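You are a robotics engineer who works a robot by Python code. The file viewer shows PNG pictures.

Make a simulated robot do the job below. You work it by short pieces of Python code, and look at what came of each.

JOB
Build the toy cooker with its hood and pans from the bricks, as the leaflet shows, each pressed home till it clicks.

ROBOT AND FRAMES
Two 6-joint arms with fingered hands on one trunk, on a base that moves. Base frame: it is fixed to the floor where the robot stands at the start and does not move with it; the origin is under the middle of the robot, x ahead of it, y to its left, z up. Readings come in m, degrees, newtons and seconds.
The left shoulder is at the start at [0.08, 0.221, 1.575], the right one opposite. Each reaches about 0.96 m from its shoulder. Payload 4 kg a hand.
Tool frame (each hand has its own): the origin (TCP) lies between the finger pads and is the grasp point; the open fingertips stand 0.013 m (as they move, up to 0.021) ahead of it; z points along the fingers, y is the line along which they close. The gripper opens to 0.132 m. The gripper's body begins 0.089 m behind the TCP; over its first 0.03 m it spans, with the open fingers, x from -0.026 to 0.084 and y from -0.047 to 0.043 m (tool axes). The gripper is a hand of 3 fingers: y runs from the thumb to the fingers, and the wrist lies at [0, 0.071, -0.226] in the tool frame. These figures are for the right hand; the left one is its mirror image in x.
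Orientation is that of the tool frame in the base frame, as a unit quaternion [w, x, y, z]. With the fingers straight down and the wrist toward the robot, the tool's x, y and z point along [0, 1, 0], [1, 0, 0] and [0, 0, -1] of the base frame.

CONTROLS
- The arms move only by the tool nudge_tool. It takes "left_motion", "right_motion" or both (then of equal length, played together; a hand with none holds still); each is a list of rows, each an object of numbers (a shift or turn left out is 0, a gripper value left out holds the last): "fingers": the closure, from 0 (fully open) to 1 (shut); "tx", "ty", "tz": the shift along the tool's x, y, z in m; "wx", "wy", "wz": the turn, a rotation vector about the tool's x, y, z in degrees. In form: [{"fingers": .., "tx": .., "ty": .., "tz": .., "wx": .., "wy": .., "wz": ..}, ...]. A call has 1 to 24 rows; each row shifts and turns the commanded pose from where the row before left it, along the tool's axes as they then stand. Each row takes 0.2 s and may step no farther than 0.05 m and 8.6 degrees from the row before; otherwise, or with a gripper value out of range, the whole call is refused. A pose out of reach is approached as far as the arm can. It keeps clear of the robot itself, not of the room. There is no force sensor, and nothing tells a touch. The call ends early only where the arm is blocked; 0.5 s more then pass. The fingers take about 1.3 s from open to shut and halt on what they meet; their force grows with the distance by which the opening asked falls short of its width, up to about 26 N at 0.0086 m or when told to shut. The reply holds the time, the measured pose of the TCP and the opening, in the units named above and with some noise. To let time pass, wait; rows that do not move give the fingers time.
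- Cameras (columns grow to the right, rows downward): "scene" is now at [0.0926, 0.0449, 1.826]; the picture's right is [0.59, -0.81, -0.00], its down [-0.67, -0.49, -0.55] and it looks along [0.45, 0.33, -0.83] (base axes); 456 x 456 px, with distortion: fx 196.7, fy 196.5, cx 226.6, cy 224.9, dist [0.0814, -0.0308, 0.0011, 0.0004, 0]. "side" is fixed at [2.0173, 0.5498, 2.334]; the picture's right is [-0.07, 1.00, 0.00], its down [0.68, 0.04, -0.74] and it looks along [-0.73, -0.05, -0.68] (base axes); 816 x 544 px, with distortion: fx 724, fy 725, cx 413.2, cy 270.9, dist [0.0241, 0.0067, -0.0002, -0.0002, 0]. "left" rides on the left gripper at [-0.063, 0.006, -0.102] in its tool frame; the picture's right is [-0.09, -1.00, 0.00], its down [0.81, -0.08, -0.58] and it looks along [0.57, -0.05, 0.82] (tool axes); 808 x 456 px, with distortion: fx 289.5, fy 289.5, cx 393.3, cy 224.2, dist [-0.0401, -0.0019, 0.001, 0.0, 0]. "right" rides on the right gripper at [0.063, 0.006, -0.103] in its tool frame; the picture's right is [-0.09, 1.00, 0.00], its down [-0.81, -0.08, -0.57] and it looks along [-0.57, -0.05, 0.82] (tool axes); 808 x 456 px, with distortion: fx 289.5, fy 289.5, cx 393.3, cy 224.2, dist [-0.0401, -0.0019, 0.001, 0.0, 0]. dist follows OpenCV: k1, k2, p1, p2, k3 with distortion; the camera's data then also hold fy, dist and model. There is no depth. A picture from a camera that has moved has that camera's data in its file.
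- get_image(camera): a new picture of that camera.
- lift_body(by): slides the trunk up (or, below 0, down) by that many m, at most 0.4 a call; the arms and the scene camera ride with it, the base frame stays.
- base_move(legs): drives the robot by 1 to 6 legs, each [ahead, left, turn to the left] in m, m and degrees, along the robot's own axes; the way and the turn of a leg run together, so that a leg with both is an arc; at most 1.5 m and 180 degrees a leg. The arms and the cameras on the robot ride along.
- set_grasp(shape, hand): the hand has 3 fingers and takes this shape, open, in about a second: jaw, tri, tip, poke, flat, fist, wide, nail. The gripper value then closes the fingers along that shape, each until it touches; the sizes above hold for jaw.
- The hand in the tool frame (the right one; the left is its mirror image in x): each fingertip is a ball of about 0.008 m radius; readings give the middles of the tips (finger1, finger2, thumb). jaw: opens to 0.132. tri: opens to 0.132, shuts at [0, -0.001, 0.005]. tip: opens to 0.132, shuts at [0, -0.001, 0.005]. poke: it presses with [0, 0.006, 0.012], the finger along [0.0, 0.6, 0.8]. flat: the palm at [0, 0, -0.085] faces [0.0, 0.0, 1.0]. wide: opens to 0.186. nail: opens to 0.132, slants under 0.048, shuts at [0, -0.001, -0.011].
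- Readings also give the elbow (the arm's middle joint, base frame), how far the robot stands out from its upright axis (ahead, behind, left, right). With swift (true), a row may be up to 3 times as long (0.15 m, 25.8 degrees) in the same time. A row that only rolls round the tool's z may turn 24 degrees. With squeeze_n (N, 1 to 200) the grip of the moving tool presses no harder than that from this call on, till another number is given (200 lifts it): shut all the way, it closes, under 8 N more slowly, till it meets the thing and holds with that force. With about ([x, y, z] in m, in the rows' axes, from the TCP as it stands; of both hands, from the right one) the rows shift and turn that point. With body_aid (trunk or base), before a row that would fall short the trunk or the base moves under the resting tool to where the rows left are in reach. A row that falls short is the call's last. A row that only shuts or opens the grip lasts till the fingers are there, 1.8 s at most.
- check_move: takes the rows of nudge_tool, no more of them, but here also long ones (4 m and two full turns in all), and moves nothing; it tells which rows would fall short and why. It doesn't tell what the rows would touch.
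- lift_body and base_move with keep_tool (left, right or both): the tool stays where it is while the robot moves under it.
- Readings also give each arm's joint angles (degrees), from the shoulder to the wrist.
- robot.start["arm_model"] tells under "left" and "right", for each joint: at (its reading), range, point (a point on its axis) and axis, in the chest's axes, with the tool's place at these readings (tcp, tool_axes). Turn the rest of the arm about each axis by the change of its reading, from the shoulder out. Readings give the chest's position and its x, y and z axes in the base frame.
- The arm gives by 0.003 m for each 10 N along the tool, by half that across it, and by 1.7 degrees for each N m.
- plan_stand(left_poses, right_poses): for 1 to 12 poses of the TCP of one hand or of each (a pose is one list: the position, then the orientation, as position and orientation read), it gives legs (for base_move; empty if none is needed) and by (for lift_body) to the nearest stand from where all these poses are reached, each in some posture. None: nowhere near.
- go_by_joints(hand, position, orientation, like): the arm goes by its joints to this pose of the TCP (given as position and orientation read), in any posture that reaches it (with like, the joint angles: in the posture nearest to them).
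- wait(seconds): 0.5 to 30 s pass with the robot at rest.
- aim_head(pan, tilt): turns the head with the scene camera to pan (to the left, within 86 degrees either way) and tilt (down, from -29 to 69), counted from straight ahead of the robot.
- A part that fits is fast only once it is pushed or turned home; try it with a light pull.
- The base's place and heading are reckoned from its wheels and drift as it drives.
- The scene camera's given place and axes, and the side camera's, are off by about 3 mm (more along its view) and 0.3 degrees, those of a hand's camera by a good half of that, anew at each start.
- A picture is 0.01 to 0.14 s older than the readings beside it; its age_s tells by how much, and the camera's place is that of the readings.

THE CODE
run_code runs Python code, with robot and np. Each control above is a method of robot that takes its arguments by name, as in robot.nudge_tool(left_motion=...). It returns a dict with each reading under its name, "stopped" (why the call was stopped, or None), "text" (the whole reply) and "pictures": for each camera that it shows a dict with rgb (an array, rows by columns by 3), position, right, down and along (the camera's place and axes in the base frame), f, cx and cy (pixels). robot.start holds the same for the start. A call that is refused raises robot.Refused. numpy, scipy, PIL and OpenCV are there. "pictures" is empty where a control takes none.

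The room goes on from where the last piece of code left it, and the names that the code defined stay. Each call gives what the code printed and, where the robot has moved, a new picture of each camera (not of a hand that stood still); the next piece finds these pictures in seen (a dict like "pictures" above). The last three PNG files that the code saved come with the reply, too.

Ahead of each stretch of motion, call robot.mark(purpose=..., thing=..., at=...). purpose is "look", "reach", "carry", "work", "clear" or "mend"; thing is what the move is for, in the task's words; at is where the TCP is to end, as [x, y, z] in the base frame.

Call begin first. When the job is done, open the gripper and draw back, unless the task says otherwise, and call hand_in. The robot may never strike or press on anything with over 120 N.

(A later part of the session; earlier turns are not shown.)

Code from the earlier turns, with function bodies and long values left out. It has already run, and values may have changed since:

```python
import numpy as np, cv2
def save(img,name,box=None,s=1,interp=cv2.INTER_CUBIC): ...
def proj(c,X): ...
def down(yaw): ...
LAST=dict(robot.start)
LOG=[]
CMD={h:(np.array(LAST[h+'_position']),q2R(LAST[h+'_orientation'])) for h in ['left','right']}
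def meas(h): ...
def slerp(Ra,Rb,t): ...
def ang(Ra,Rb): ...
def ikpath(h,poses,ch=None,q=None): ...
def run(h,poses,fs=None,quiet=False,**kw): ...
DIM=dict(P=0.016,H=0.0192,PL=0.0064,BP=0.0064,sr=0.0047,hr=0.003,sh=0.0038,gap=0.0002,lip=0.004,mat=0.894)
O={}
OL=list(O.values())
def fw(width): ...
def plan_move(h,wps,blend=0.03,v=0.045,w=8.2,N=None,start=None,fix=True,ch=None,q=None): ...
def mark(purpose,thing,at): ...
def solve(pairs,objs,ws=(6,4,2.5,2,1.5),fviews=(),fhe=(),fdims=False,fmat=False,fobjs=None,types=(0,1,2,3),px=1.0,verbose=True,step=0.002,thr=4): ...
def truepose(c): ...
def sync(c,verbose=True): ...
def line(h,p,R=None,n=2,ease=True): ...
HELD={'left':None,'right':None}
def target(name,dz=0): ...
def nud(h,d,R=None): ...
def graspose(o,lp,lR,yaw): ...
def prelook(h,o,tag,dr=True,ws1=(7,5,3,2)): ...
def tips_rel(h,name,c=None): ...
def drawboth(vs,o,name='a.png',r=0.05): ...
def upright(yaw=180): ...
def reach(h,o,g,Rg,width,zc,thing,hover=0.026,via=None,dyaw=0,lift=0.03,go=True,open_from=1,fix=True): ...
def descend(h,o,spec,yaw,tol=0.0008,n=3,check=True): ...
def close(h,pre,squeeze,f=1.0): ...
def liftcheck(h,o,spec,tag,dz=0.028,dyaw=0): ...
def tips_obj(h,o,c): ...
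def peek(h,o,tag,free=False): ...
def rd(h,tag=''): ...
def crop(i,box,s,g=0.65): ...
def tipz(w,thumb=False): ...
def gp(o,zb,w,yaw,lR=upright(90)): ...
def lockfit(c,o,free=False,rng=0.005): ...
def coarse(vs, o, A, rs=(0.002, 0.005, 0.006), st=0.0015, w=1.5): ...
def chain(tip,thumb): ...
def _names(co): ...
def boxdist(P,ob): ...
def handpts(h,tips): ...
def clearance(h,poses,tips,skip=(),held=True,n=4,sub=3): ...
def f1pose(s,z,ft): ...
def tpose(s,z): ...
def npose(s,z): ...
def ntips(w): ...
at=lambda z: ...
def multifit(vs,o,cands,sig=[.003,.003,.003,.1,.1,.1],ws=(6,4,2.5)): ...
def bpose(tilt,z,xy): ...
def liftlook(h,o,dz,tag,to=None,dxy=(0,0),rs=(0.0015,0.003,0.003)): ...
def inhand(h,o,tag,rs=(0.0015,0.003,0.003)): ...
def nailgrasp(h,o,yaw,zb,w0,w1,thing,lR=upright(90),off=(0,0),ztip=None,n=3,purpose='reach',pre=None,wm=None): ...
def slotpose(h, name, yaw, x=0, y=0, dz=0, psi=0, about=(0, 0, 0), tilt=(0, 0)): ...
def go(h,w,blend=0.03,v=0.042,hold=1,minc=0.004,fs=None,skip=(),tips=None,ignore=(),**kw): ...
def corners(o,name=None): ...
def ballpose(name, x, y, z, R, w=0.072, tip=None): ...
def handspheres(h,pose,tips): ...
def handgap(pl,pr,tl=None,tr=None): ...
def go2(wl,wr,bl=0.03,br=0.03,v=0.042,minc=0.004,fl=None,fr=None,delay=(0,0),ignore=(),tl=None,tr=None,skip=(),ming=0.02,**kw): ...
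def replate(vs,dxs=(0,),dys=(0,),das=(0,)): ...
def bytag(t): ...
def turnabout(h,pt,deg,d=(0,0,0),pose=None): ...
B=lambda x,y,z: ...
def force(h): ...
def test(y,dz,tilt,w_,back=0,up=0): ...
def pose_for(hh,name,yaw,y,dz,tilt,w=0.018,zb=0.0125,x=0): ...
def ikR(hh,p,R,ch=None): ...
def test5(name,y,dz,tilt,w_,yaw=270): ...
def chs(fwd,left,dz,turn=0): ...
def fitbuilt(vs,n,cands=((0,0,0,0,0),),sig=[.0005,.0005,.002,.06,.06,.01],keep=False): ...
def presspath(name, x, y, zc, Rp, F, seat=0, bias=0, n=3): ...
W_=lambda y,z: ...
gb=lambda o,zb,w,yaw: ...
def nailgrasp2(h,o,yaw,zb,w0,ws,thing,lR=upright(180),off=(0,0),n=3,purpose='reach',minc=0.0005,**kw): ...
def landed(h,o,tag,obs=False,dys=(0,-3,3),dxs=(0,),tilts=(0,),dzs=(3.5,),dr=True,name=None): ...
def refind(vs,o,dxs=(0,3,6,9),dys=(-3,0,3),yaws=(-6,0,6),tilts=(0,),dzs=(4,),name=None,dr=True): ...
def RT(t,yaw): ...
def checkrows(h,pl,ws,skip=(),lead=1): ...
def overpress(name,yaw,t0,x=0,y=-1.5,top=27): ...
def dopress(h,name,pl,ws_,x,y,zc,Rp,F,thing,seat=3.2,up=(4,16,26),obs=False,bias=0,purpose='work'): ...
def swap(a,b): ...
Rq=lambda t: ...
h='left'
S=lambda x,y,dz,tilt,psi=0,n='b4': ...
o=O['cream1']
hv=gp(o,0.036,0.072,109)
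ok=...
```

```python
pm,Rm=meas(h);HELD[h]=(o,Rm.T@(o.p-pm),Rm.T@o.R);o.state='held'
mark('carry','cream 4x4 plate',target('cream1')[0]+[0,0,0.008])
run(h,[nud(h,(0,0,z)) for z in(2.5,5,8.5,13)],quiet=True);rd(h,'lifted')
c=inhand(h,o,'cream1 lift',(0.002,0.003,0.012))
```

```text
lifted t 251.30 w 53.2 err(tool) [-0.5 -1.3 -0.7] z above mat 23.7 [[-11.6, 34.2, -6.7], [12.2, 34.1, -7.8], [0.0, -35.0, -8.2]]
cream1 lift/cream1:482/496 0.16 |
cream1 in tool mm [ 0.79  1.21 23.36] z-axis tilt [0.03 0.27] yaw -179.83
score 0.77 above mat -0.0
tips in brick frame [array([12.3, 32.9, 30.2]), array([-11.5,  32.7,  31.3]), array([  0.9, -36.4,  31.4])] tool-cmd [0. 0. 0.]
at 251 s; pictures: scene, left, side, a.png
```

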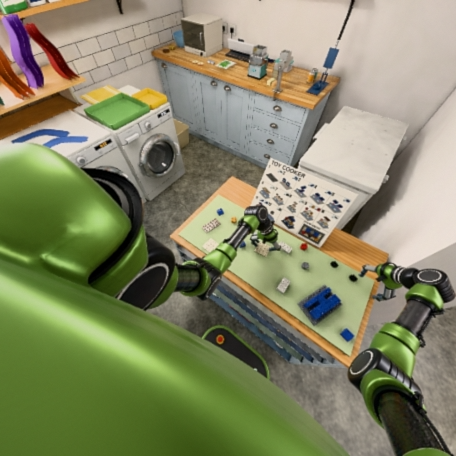

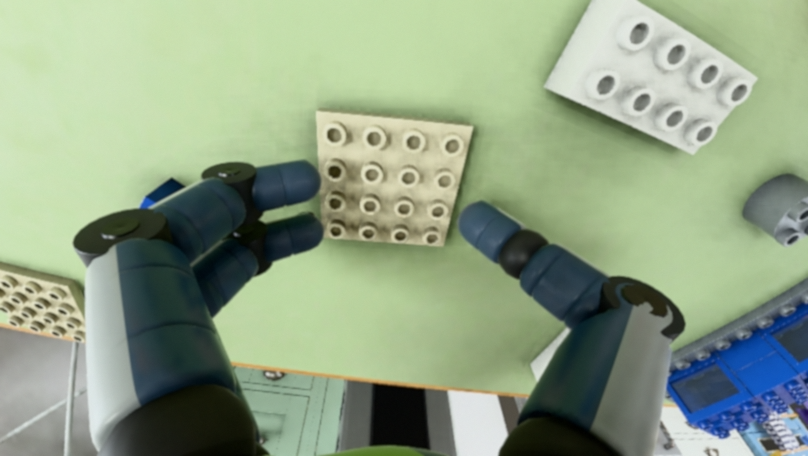

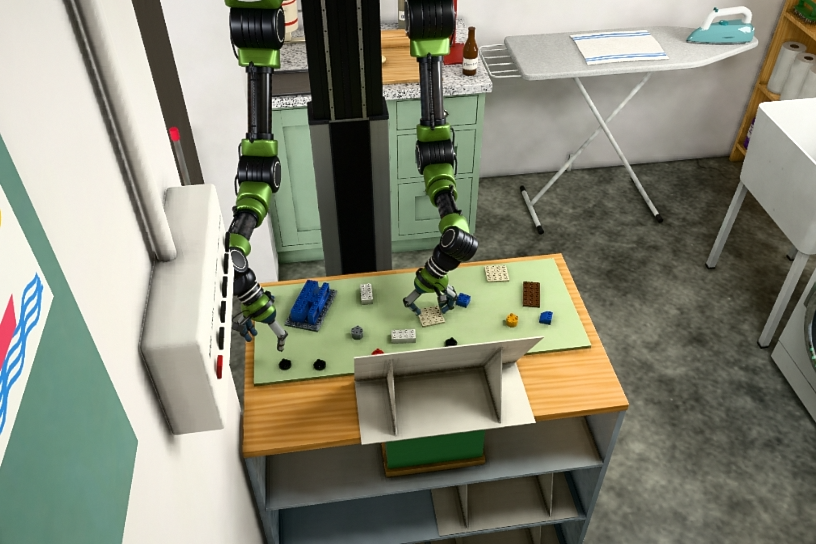

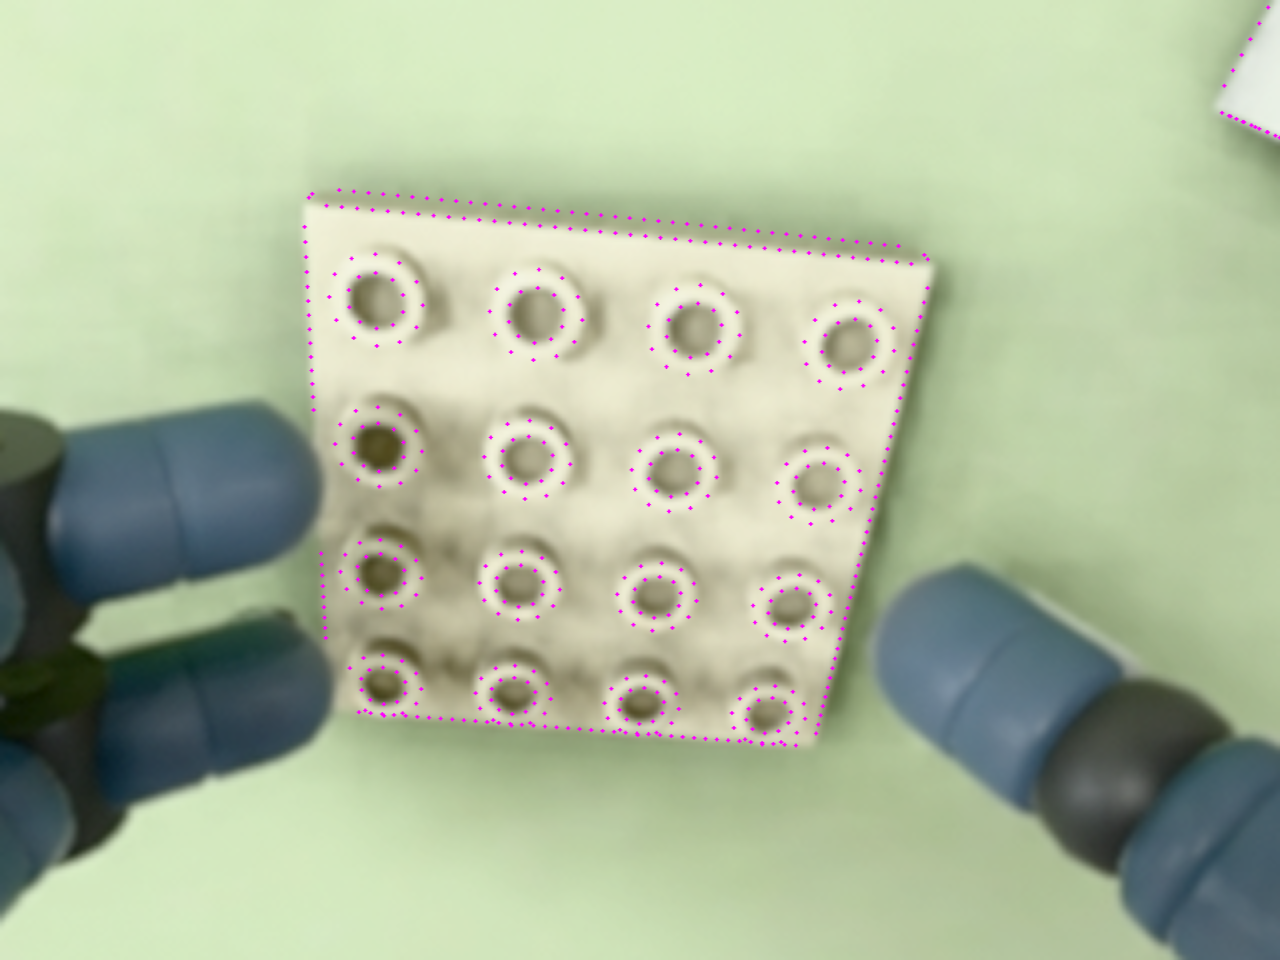

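```python
HELD[h]=None;o.state='mat';solve([(c,[o])],OL,ws=(2,1.5),fobjs={o:None});print(o.p,o.yaw)
print([(i,x['tag']) for i,x in enumerate(LOG) if 'tag' in x][-130:])
```

```text
cream1 lift/cream1:483/496 0.17 |
[0.6432 0.5087 0.8913] 19.24634982945812
[(34, 'w2 low'), (35, 'w2 low obs'), (36, 'w2 set'), (37, 'w2 set obs'), (38, 'w2 free'), (39, 'w2 free obs'), (40, 'w2 above'), (41, 'w2 above obs'), (42, 'w2 righted'), (43, 'w2 righted obs'), (44, 'w2 home'), (45, 'w2 home obs'), (46, 'after w2'), (47, 'L1 pre'), (48, 'L1 down'), (49, 'L1 lifted'), (50, 'L1 down2'), (51, 'L1 g6'), (52, 'L1 up5'), (53, 'L1 pre3'), (54, 'L1 g60'), (55, 'L1 up7'), (56, 'L1 low sq2'), (57, 'L1 up5 sq2'), (58, 'L1 66'), (59, 'L1 63'), (60, 'L1 up5 63'), (61, 'L1 deep 60'), (62, 'L1 up9 60'), (63, 'L1 mid 56'), (64, 'L1 up7 56'), (65, 'L1 side'), (66, 'nail 74'), (67, 'nail 42'), (68, 'nail 48'), (69, 'nail 53'), (70, 'nail 58'), (71, 'nail 63'), (72, 'nail 68'), (73, 'L1 nail pre'), (74, 'L1 nail 50'), (75, 'L1 nail up10'), (76, 'L1 high'), (77, 'L1 hover'), (78, 'L1 hover obs'), (79, 'L1 leaned'), (80, 'L1 down'), (81, 'L1 slid'), (82, 'L1 slid obs'), (83, 'L1 side2'), (84, 'L1 side2 obs'), (85, 'L1 R hover'), (86, 'L1 R grip'), (87, 'L1 R turned'), (88, 'L1 upright'), (89, 'L1 R lifted'), (90, 'L1 again'), (91, 'L1 R closed'), (92, 'L1 R lifted'), (93, 'L1 behind'), (94, 'L1 A'), (95, 'L1 in'), (96, 'L1 over'), (97, 'L1 set'), (98, 'L1 pressed'), (99, 'slid'), (100, 'L2 pre'), (101, 'L2 lifted'), (102, 'L2 front'), (103, 'L2 front obs'), (104, 'L2 A'), (105, 'L2 A obs'), (106, 'L2 in'), (107, 'L2 in obs'), (108, 'ctx start'), (109, 'ctx start obs'), (110, 'L2 in'), (111, 'L2 in obs'), (112, 'L2 in2'), (113, 'L2 in2 obs'), (114, 'L2 in2b'), (115, 'L2 in2b obs'), (116, 'L2 in3'), (117, 'L2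 in3 obs'), (118, 'L2 in4'), (119, 'L2 in4 obs'), (120, 'L2 press'), (121, 'L2 press obs'), (122, 'L2 after'), (123, 'L2 after obs'), (124, 'win2 press'), (125, 'win2 press obs'), (126, 'win2 after'), (127, 'win2 after obs'), (128, 'b1 pre'), (129, 'b1 closed'), (130, 'b1 lift'), (131, 'b1 hover'), (132, 'b1 low'), (133, 'b1 landed'), (134, 'b1 push1'), (135, 'b1 push2'), (136, 'b1 done'), (137, 'leaf'), (138, 'b2 pre'), (139, 'b2 lift'), (140, 'b2 hover'), (141, 'b2 low'), (142, 'b2 landed'), (143, 'b2 done'), (144, 'b3 pre'), (145, 'b3 lift'), (146, 'b3 hover'), (147, 'b3 low'), (148, 'b3 landed'), (149, 'b3 fwd'), (150, 'b3 rel2'), (151, 'b3 done'), (152, 'b4 pre'), (153, 'obs0'), (154, 'b4 lift'), (155, 'b4 hover'), (156, 'b4 low'), (157, 'b4 landed'), (158, 'b4 done'), (159, 'b4 done obs'), (160, 'cream1 pre'), (161, 'cream1 closed'), (162, 'cream1 eased'), (163, 'cream1 lift')]
at 251 s; pictures: none, as the robot has not moved
```

```python
def zoomtip(i,j,k,r=0.02,S_=500,g=0.55):
    c,cc=LOG[i],LOG[j];p,R=truepose(cc);t=p+R@np.array(cc['tips'][k]);u=proj(c,t)[0];hw=int(r*289/np.linalg.norm(t-c['position']))+1
    x0,y0=int(u[0])-hw,int(u[1])-hw;pad=np.pad(c['rgb'],((200,200),(200,200),(0,0)));im=(255*(pad[y0+200:y0+200+2*hw,x0+200:x0+200+2*hw]/255.)**g).astype(np.uint8);s=S_/(2*hw);im=cv2.resize(im,(S_,S_),interpolation=cv2.INTER_CUBIC)
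    sg=-1 if k==2 else 1
    for inw in(-8,0,8):
        for dn in(0,8,12,16):
            q=(proj(c,t+R@np.array([0,-sg*inw,dn])/1000)[0]-[x0,y0]+0.5)*s;cv2.circle(im,tuple(int(a) for a in q),2,(255,0,0) if inw==8 else ((0,255,0) if inw==0 else (255,255,0)),-1)
    return im
ims=[zoomtip(119,118,2),zoomtip(117,116,2),zoomtip(109,108,2),zoomtip(121,120,1),zoomtip(125,124,0),zoomtip(127,126,0),zoomtip(159,158,0),zoomtip(123,122,0)]
save(np.concatenate([np.concatenate(ims[:4],1),np.concatenate(ims[4:],1)],0),'a.png')
ims=[zoomtip(i,i,k,0.018) for i,k in((163,0),(163,1),(163,2),(157,1),(150,0),(150,1),(150,2),(142,1))]
save(np.concatenate([np.concatenate(ims[:4],1),np.concatenate(ims[4:],1)],0),'b.png')
```

```text
at 251 s; pictures: a.png, b.png
```

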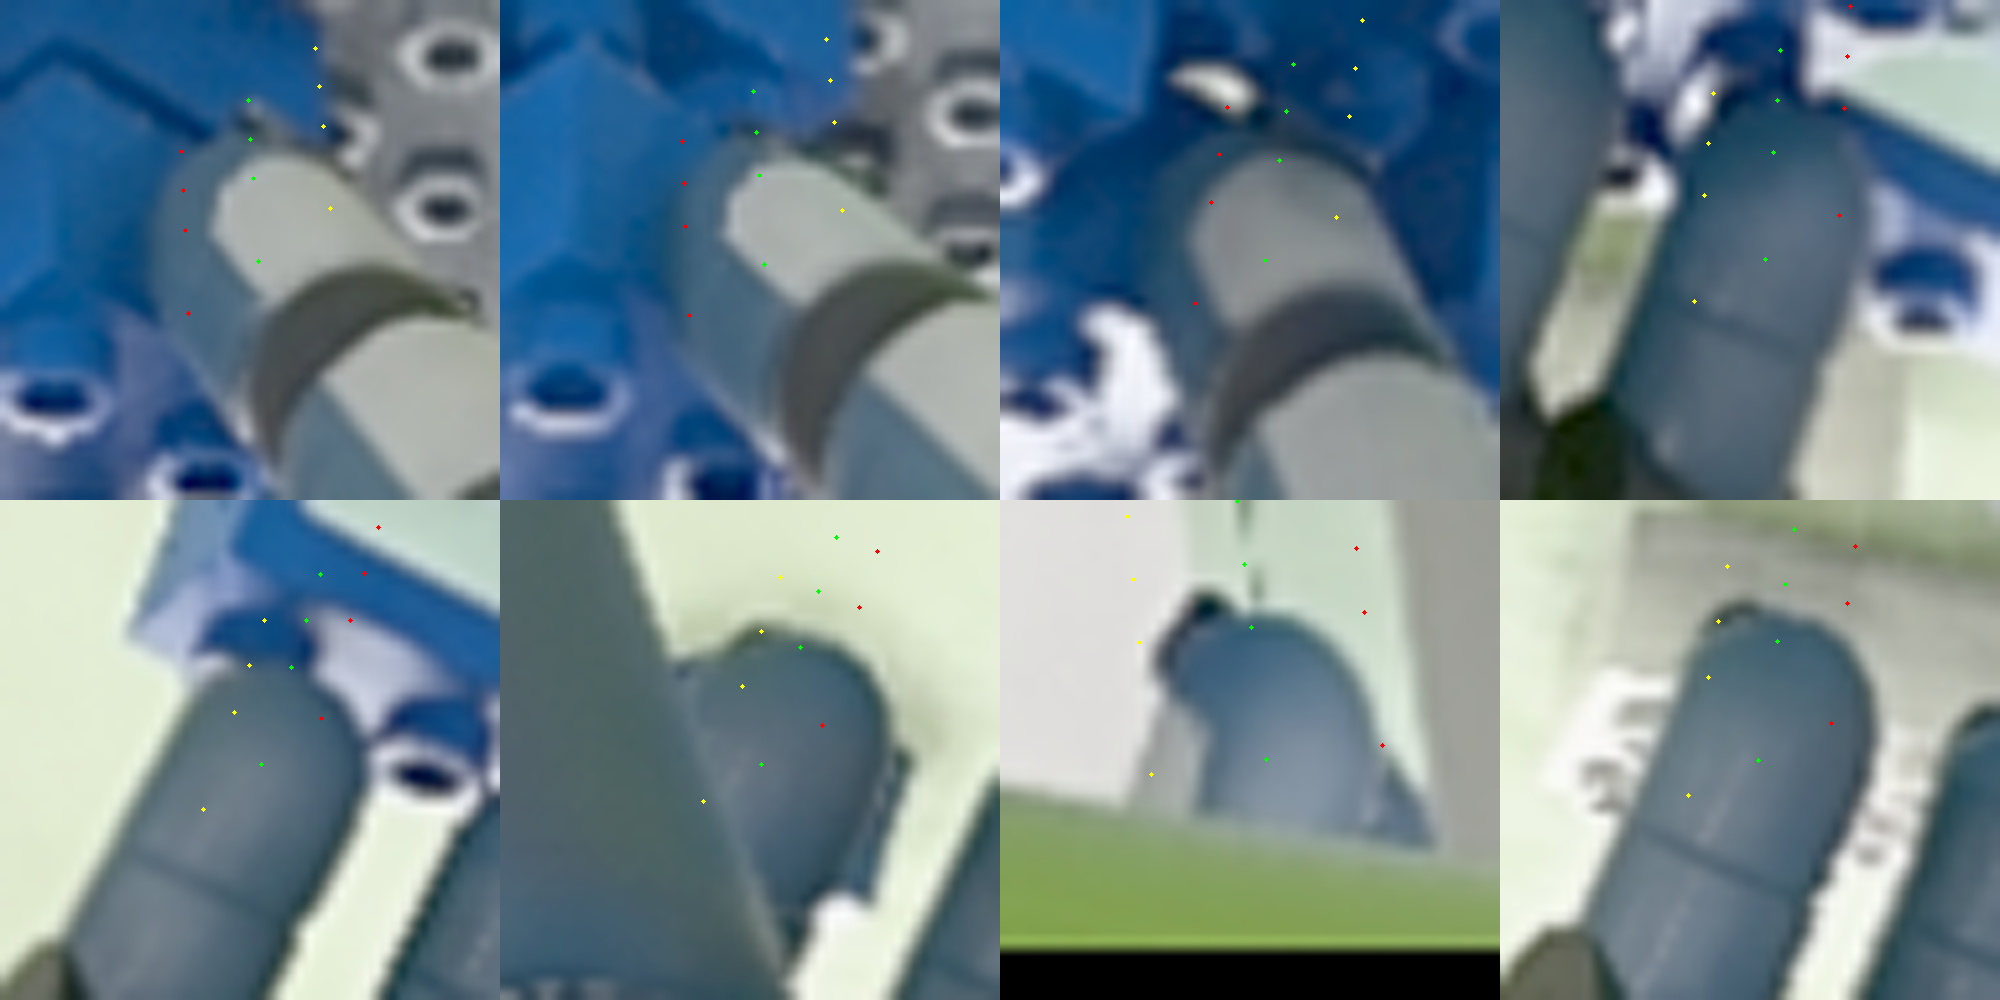

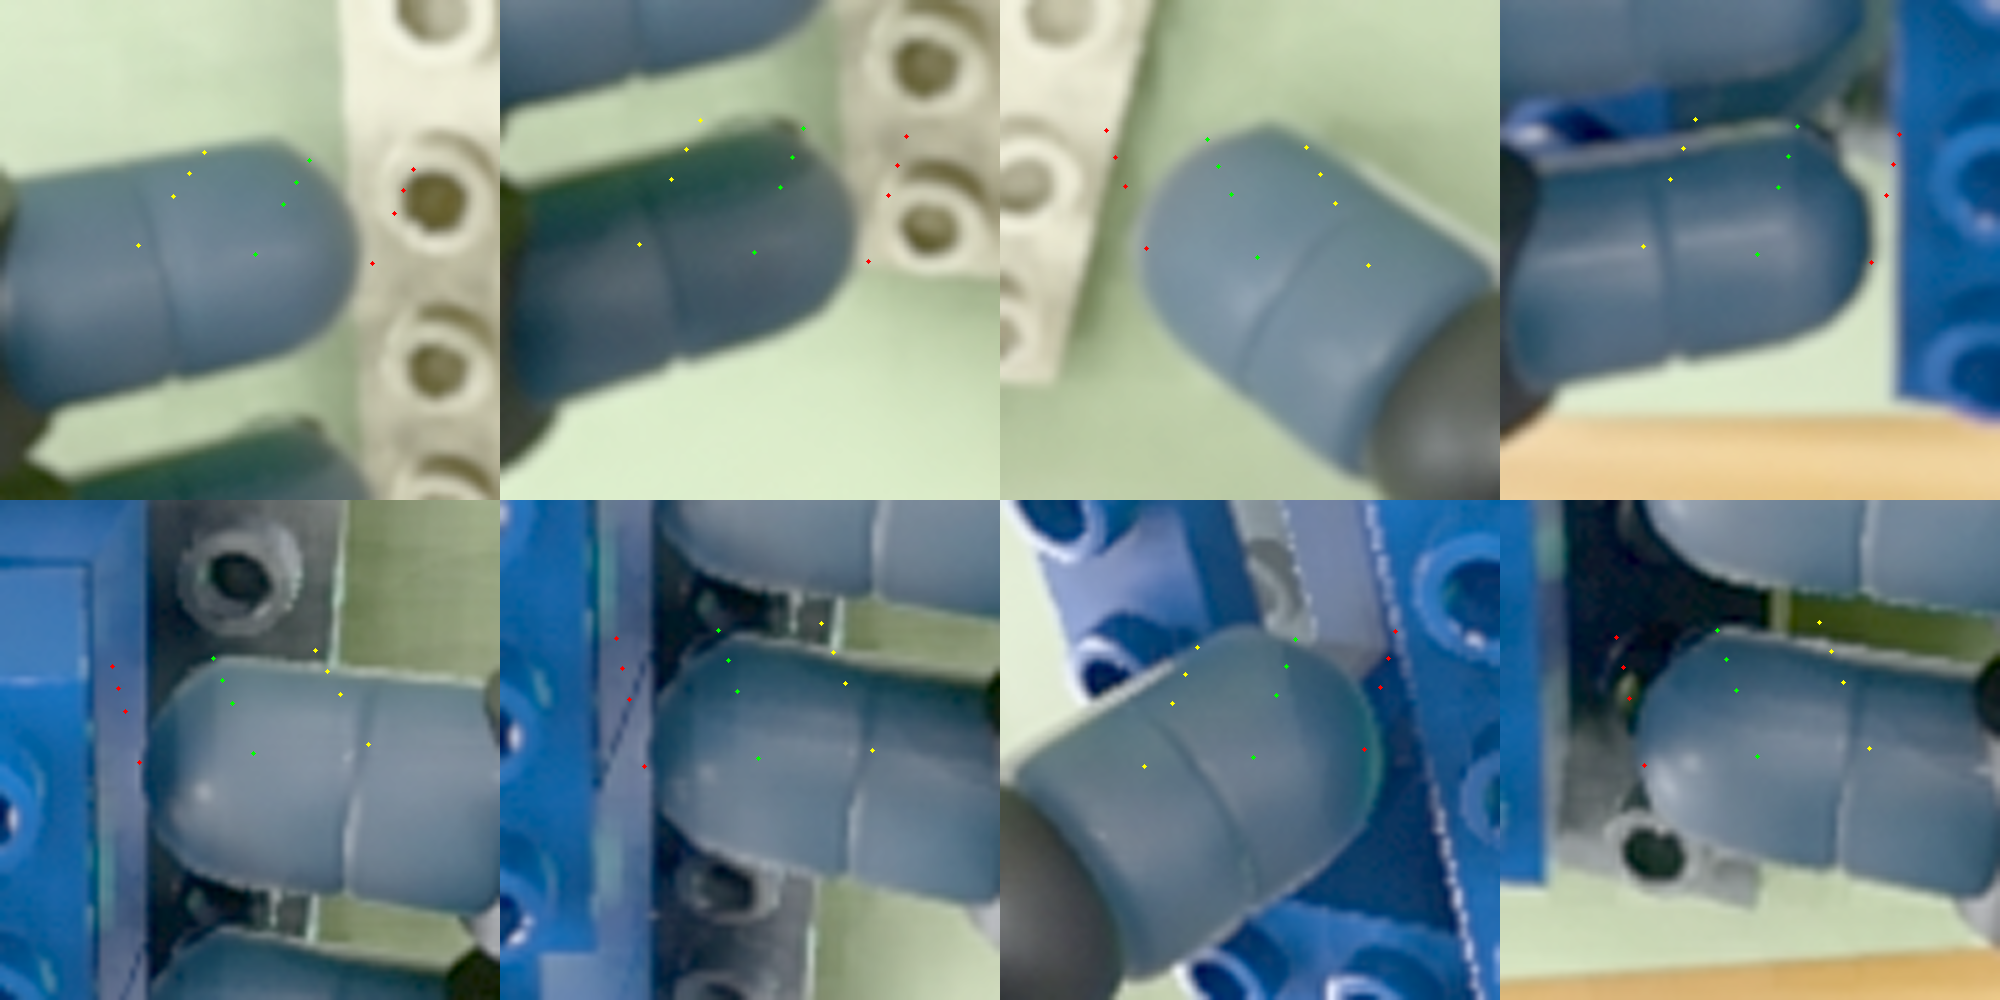

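```python
sync(c)
def edgegrasp(h,o,yaw,thing,lR=upright(90),z0=0.0078,z1=0.0058,w0=0.058,ws=(0.054,0.049),purpose='reach',n=3,off=(0,0)):
    G_=lambda z:(lambda g,R:(g+R@np.array([off[0],off[1],0]),R))(*graspose(o,np.array([0,0,z]),lR,yaw))
    pl=line(h,*G_(z0),n)+[G_((z0+z1)/2),G_(z1),G_(z1)];fs=[fw(w0)]+[None]*n+[fw(w) for w in ws]
    clearance(h,pl[:n],ntips(w0),skip=(o,),n=3);assert ikpath(h,pl)[1].max()<5e-4
    mark(purpose,thing,pl[-1][0]);run(h,pl,fs,quiet=True);rd(h,'closed')
edgegrasp(h,o,109,'cream 4x4 plate',purpose='mend')
c=peek(h,o,'cream1 closed2',free=True)
```

```text
true-cmd mm [0. 0. 0.] deg [0. 0. 0.] | true-meas [ 0.27  1.02 -0.39]
clear mm: mat 3.6 f0.0.00@2.0 | b22 20.2 f0.1.00@2.0 | wh2 38.1 T0.1.00@2.0
closed t 252.90 w 56.8 err(tool) [-1.1 -0.7 -1.8] z above mat 7.6 [[-12.4, 34.7, -5.4], [12.6, 35.8, -5.0], [-0.4, -36.1, -6.1]]
cream1 closed2/cream1:459/468 0.19 |
obj [0.6434 0.5083 0.8912] 19.3 above mat mm -0.1 up [0.001 0.002 1.   ]
tips in brick frame [array([12.9, 34.8, 12. ]), array([-12.1,  36. ,  11.6]), array([  0.6, -35.9,  12.8])] tool-cmd [ 0.5 -0.1  0.8]
at 253 s; pictures: scene, left, side, a.png
```

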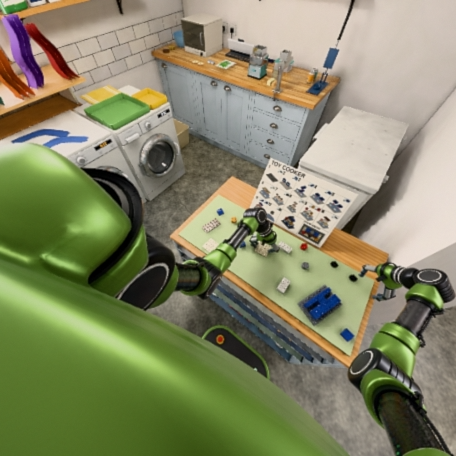

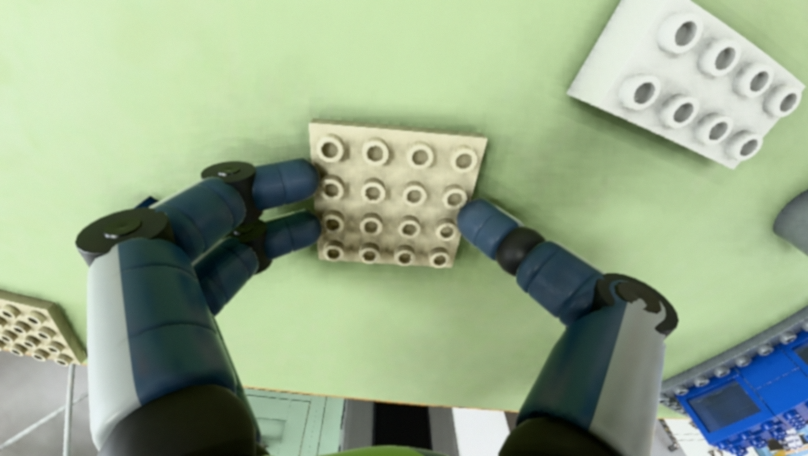

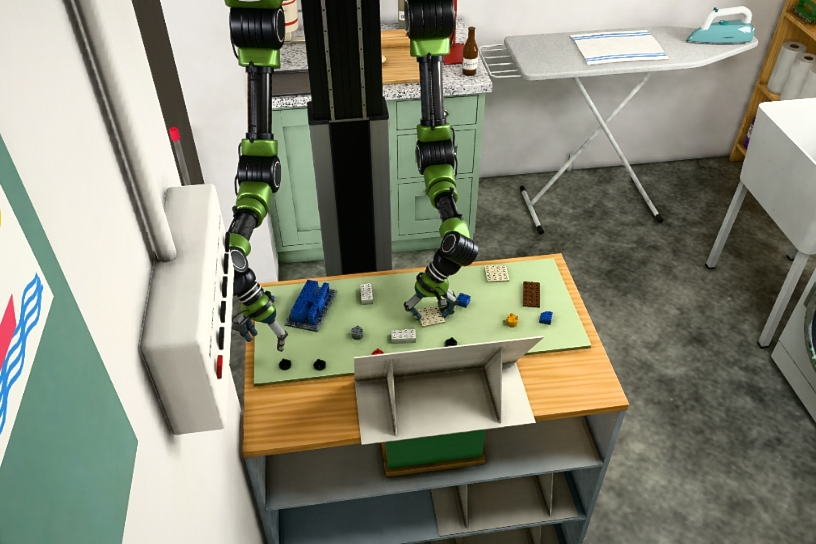

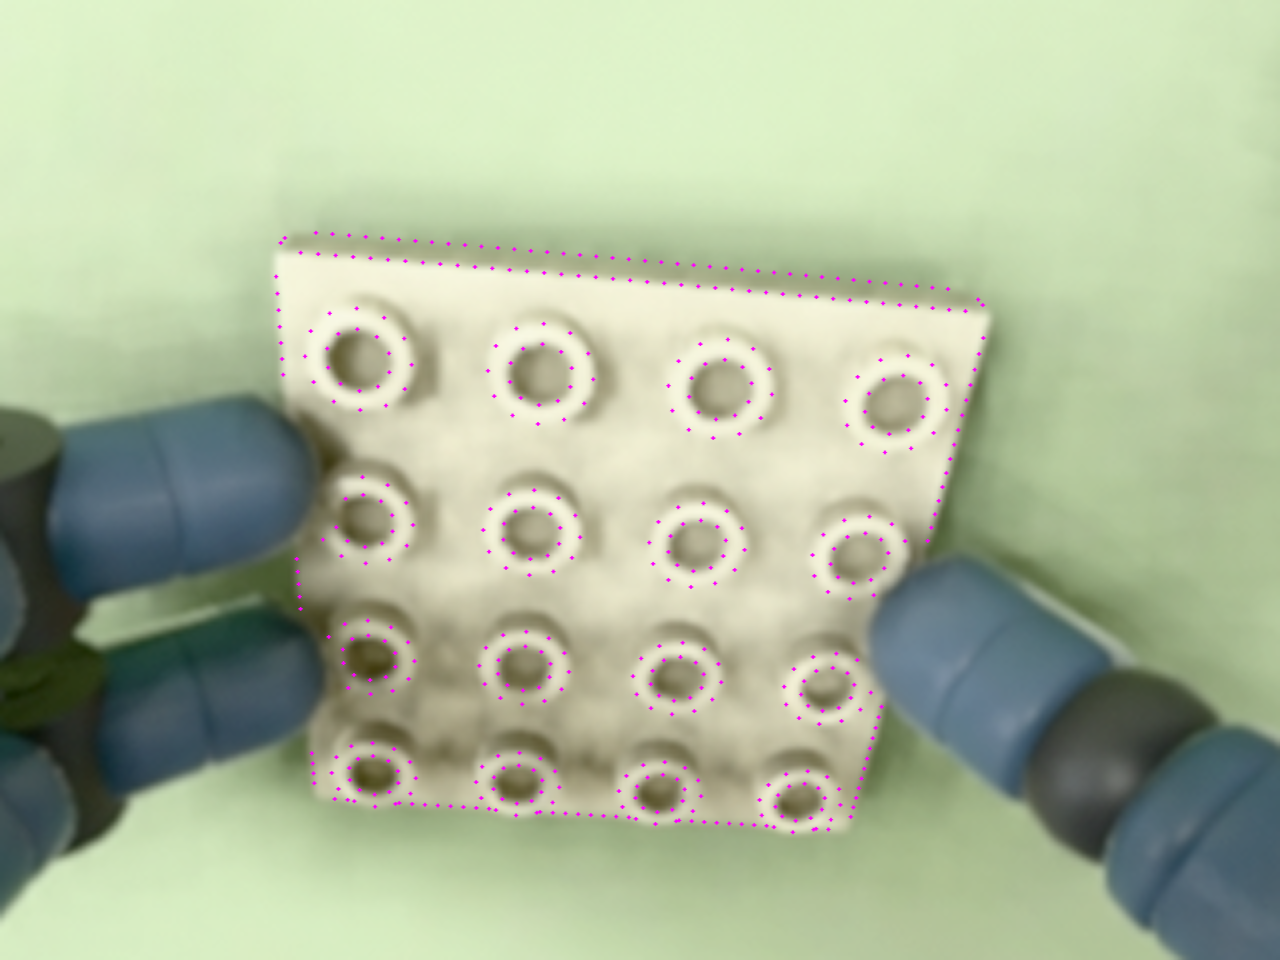

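```python
pm,Rm=meas(h);HELD[h]=(o,Rm.T@(o.p-pm),Rm.T@o.R);o.state='held'
mark('carry','cream 4x4 plate',target('cream1')[0]+[0,0,0.008])
run(h,[nud(h,(0,0,z)) for z in(2.5,7,14)],quiet=True);rd(h,'lifted')
c=inhand(h,o,'cream1 lift2',(0.002,0.003,0.0135))
```

```text
lifted t 254.10 w 54.1 err(tool) [ 0.6  1.3 -0.3] z above mat 20.1 [[-11.8, 29.8, -7.1], [11.9, 30.8, -5.9], [-0.3, -29.6, -8.9]]
cream1 lift2/cream1:428/441 0.18 |
cream1 in tool mm [-0.8  -0.72 19.18] z-axis tilt [ 0.06 -0.05] yaw 179.92
score 0.75 above mat -0.0
tips in brick frame [array([11.1, 30.5, 26.2]), array([-12.6,  31.6,  25.1]), array([ -0.5, -28.9,  28.1])] tool-cmd [0. 0. 0.]
at 254 s; pictures: scene, left, side, a.png
```

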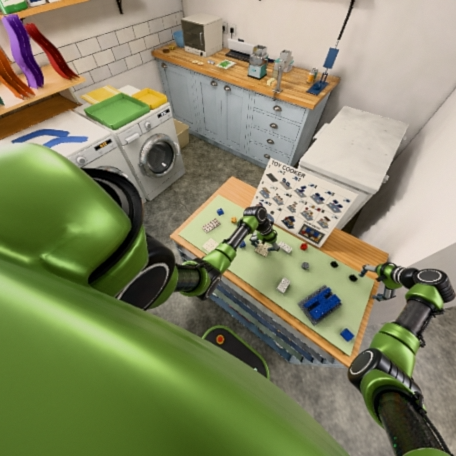

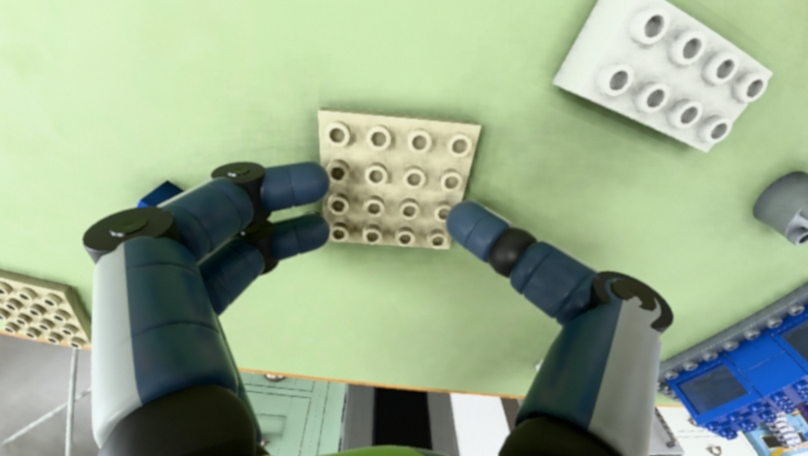

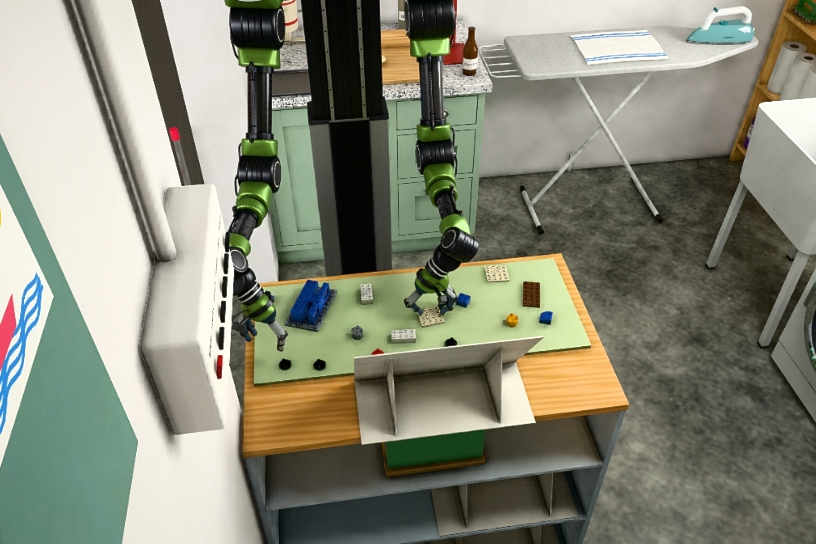

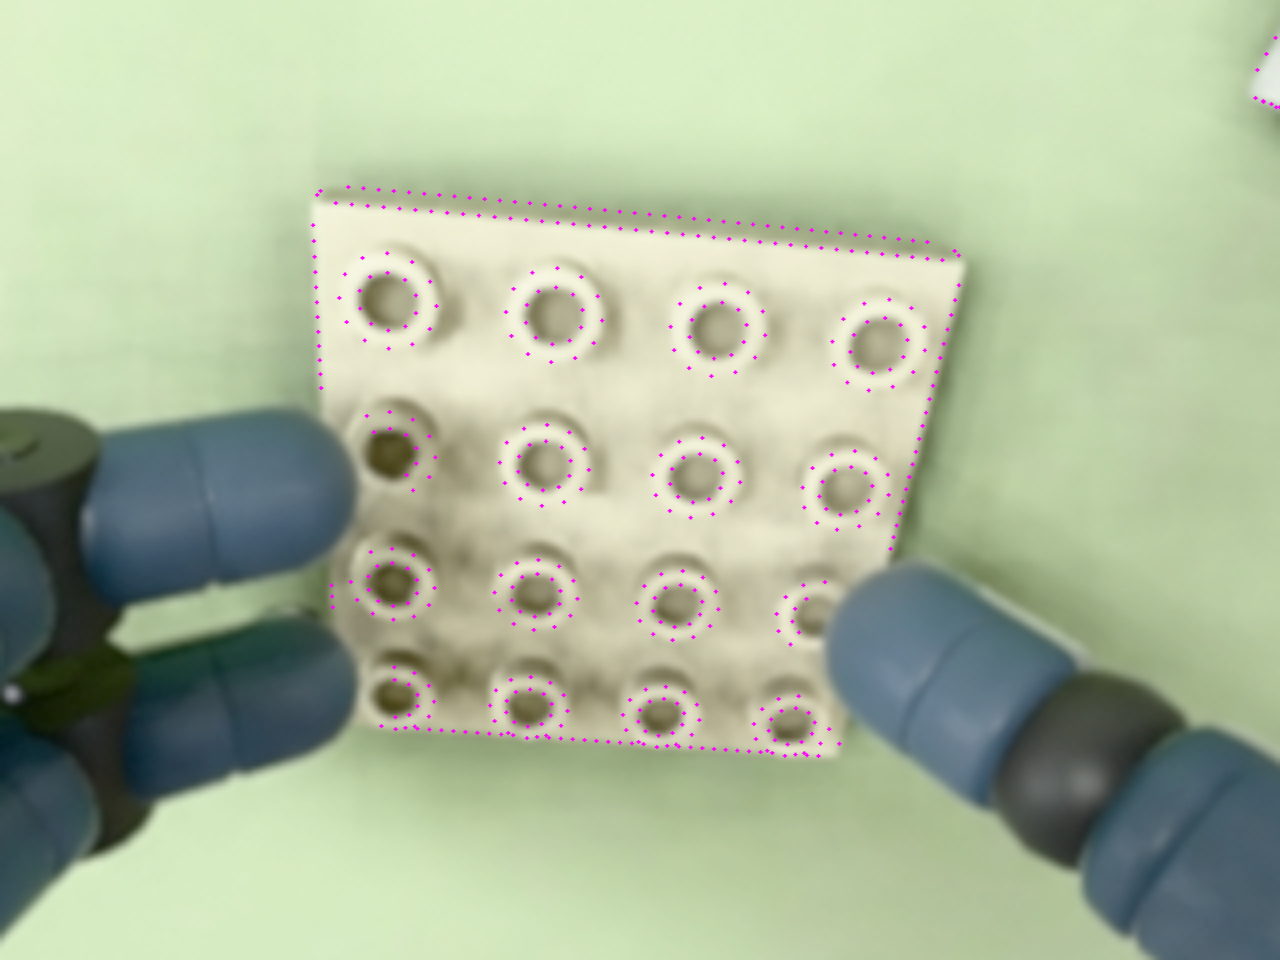

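```python
HELD[h]=None;o.state='mat';solve([(c,[o])],OL,ws=(2,1.5),fobjs={o:None});sync(c)
YD=o.yaw+135;WD=0.042
def dpose(o,yaw,z,v=0.0061): R=down(yaw);return (o.p+R[:,1]*v+[0,0,z],R)
a=CMD[h];g=dpose(o,YD,0.003);mid=dpose(o,YD,0.016)
pl=[(a[0]+(mid[0]-a[0])*t,slerp(a[1],mid[1],t)) for t in(0.5,1)]+[dpose(o,YD,z) for z in(0.010,0.0055,0.003,0.003)]
print(ang(a[1],mid[1]));clearance(h,pl,ntips(WD),skip=(o,));print(ikpath(h,pl)[1].max())
pl=plan_move(h,[mid],v=0.02)+pl[2:]
mark('mend','cream 4x4 plate',g[0]);run(h,pl,[fw(WD)]+[None]*(len(pl)-1),quiet=True);rd(h,'standing')
c=peek(h,o,'cream1 stand');p_,R_=truepose(c);print('tool z',(p_[2]-DIM['mat'])*1000)
print('tips (u,v)',[(down(YD)[:,:2].T@(p_+R_@np.array(t)-o.p)*1000).round(1) for t in LAST[h+'_fingertips']])
```

```text
cream1 lift2/cream1:428/442 0.18 |
true-cmd mm [0. 0. 0.] deg [0. 0. 0.] | true-meas [ 0.18 -1.42 -0.98]
45.04295985411834
clear mm: mat 5.4 T0.0.00@4.0 | wh2 18.0 T1.0.50@4.0 | b22 22.0 f1.0.25@4.0 | pan3 68.8 T1.0.25@4.0
1.8442046460667176e-06
standing t 256.60 w 42.4 err(tool) [-1.7 -0.4 -3. ] z above mat 6.0 [[-12.3, 29.8, -10.9], [12.1, 29.0, -10.4], [0.5, -30.3, -13.7]]
cream1 stand/cream1:411/440 0.23 |
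obj [0.6438 0.5078 0.8913] 19.1 above mat mm 0.0 up [0. 0. 1.]
tips in brick frame [array([-15.8,  34.6,  15.7]), array([-32.6,  16.8,  15.2]), array([ 17.5, -17. ,  18.5])] tool-cmd [1.  0.7 1.8]
tool z 4.809521438514652
tips (u,v) [array([-13.3,  35.7]), array([11.1, 34.9]), array([ -0.3, -24.4])]
at 257 s; pictures: scene, left, side, a.png
```

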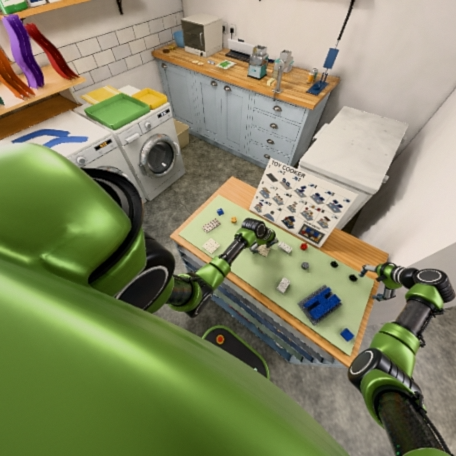

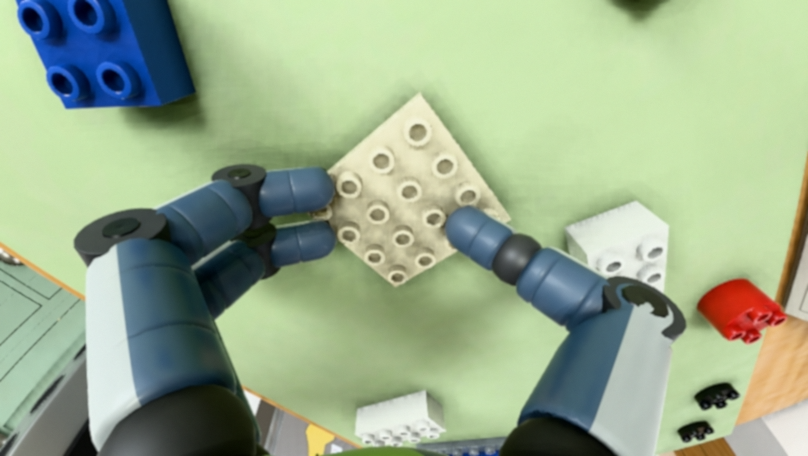

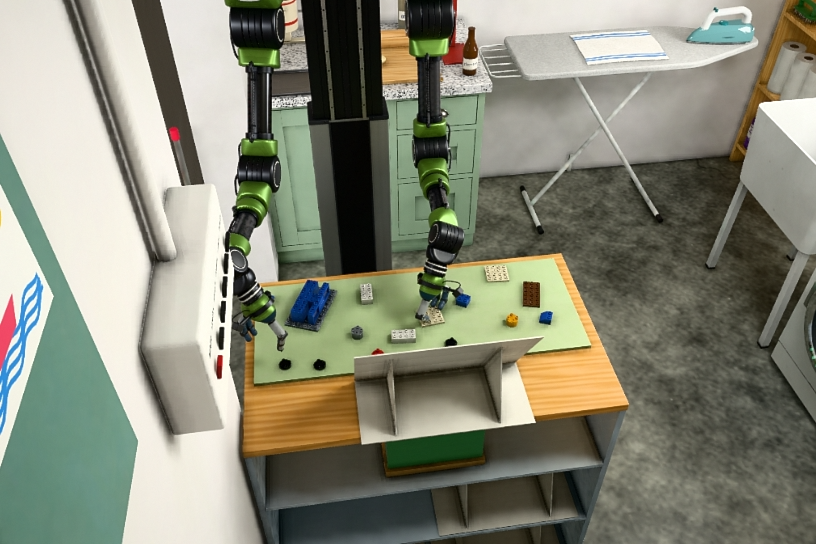

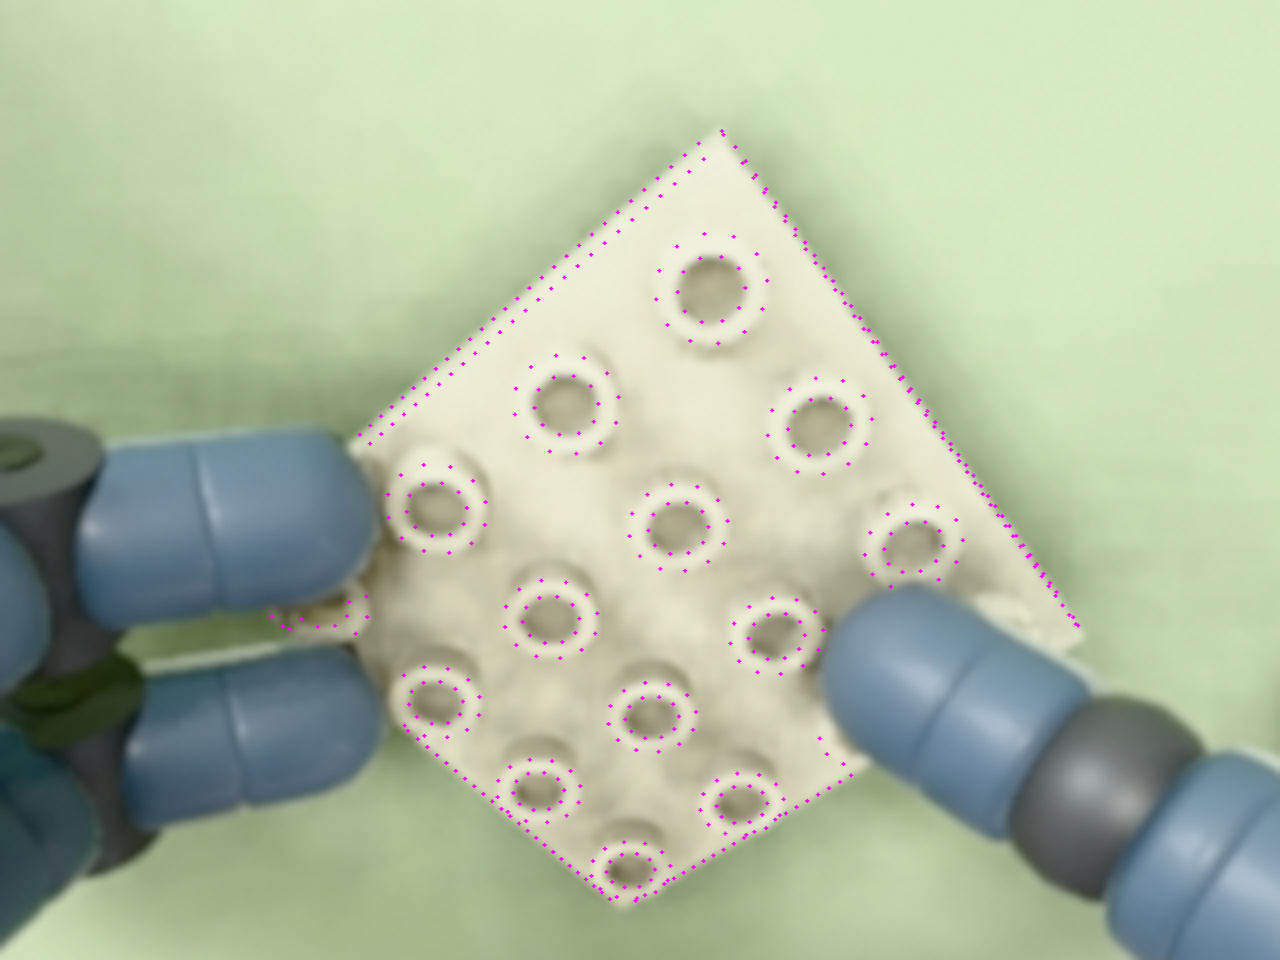

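```python
p_,R_=truepose(c);e=p_-CMD[h][0];CMD[h]=(CMD[h][0]+[e[0],e[1],0],R_)
YD=o.yaw+135;g=dpose(o,YD,0.0056)
run(h,[g,g,g,g],[None,None,fw(0.037),fw(0.032)],quiet=True);rd(h,'closed')
c=peek(h,o,'cream1 pinch',free=True);p_,R_=truepose(c);print('tool z',(p_[2]-DIM['mat'])*1000)
print('tips (u,v)',[(down(YD)[:,:2].T@(p_+R_@np.array(t)-o.p)*1000).round(1) for t in LAST[h+'_fingertips']])
```

```text
closed t 258.90 w 33.8 err(tool) [ 0.6  0.3 -1. ] z above mat 6.6 [[-11.9, 25.3, -10.9], [11.7, 25.6, -10.9], [0.2, -24.3, -13.0]]
cream1 pinch/cream1:349/412 0.61 |
obj [0.644  0.5084 0.8916] 19.8 above mat mm 0.4 up [-0.015  0.024  1.   ]
tips in brick frame [array([-14.2,  29.6,  17.8]), array([-31.2,  13.2,  17.7]), array([ 12.1, -14.3,  18.6])] tool-cmd [-0.2 -0.4  0.9]
tool z 6.455287396878284
tips (u,v) [array([-10.8,  31.4]), array([12.8, 31.6]), array([  1. , -18.2])]
at 259 s; pictures: scene, left, side, a.png
```

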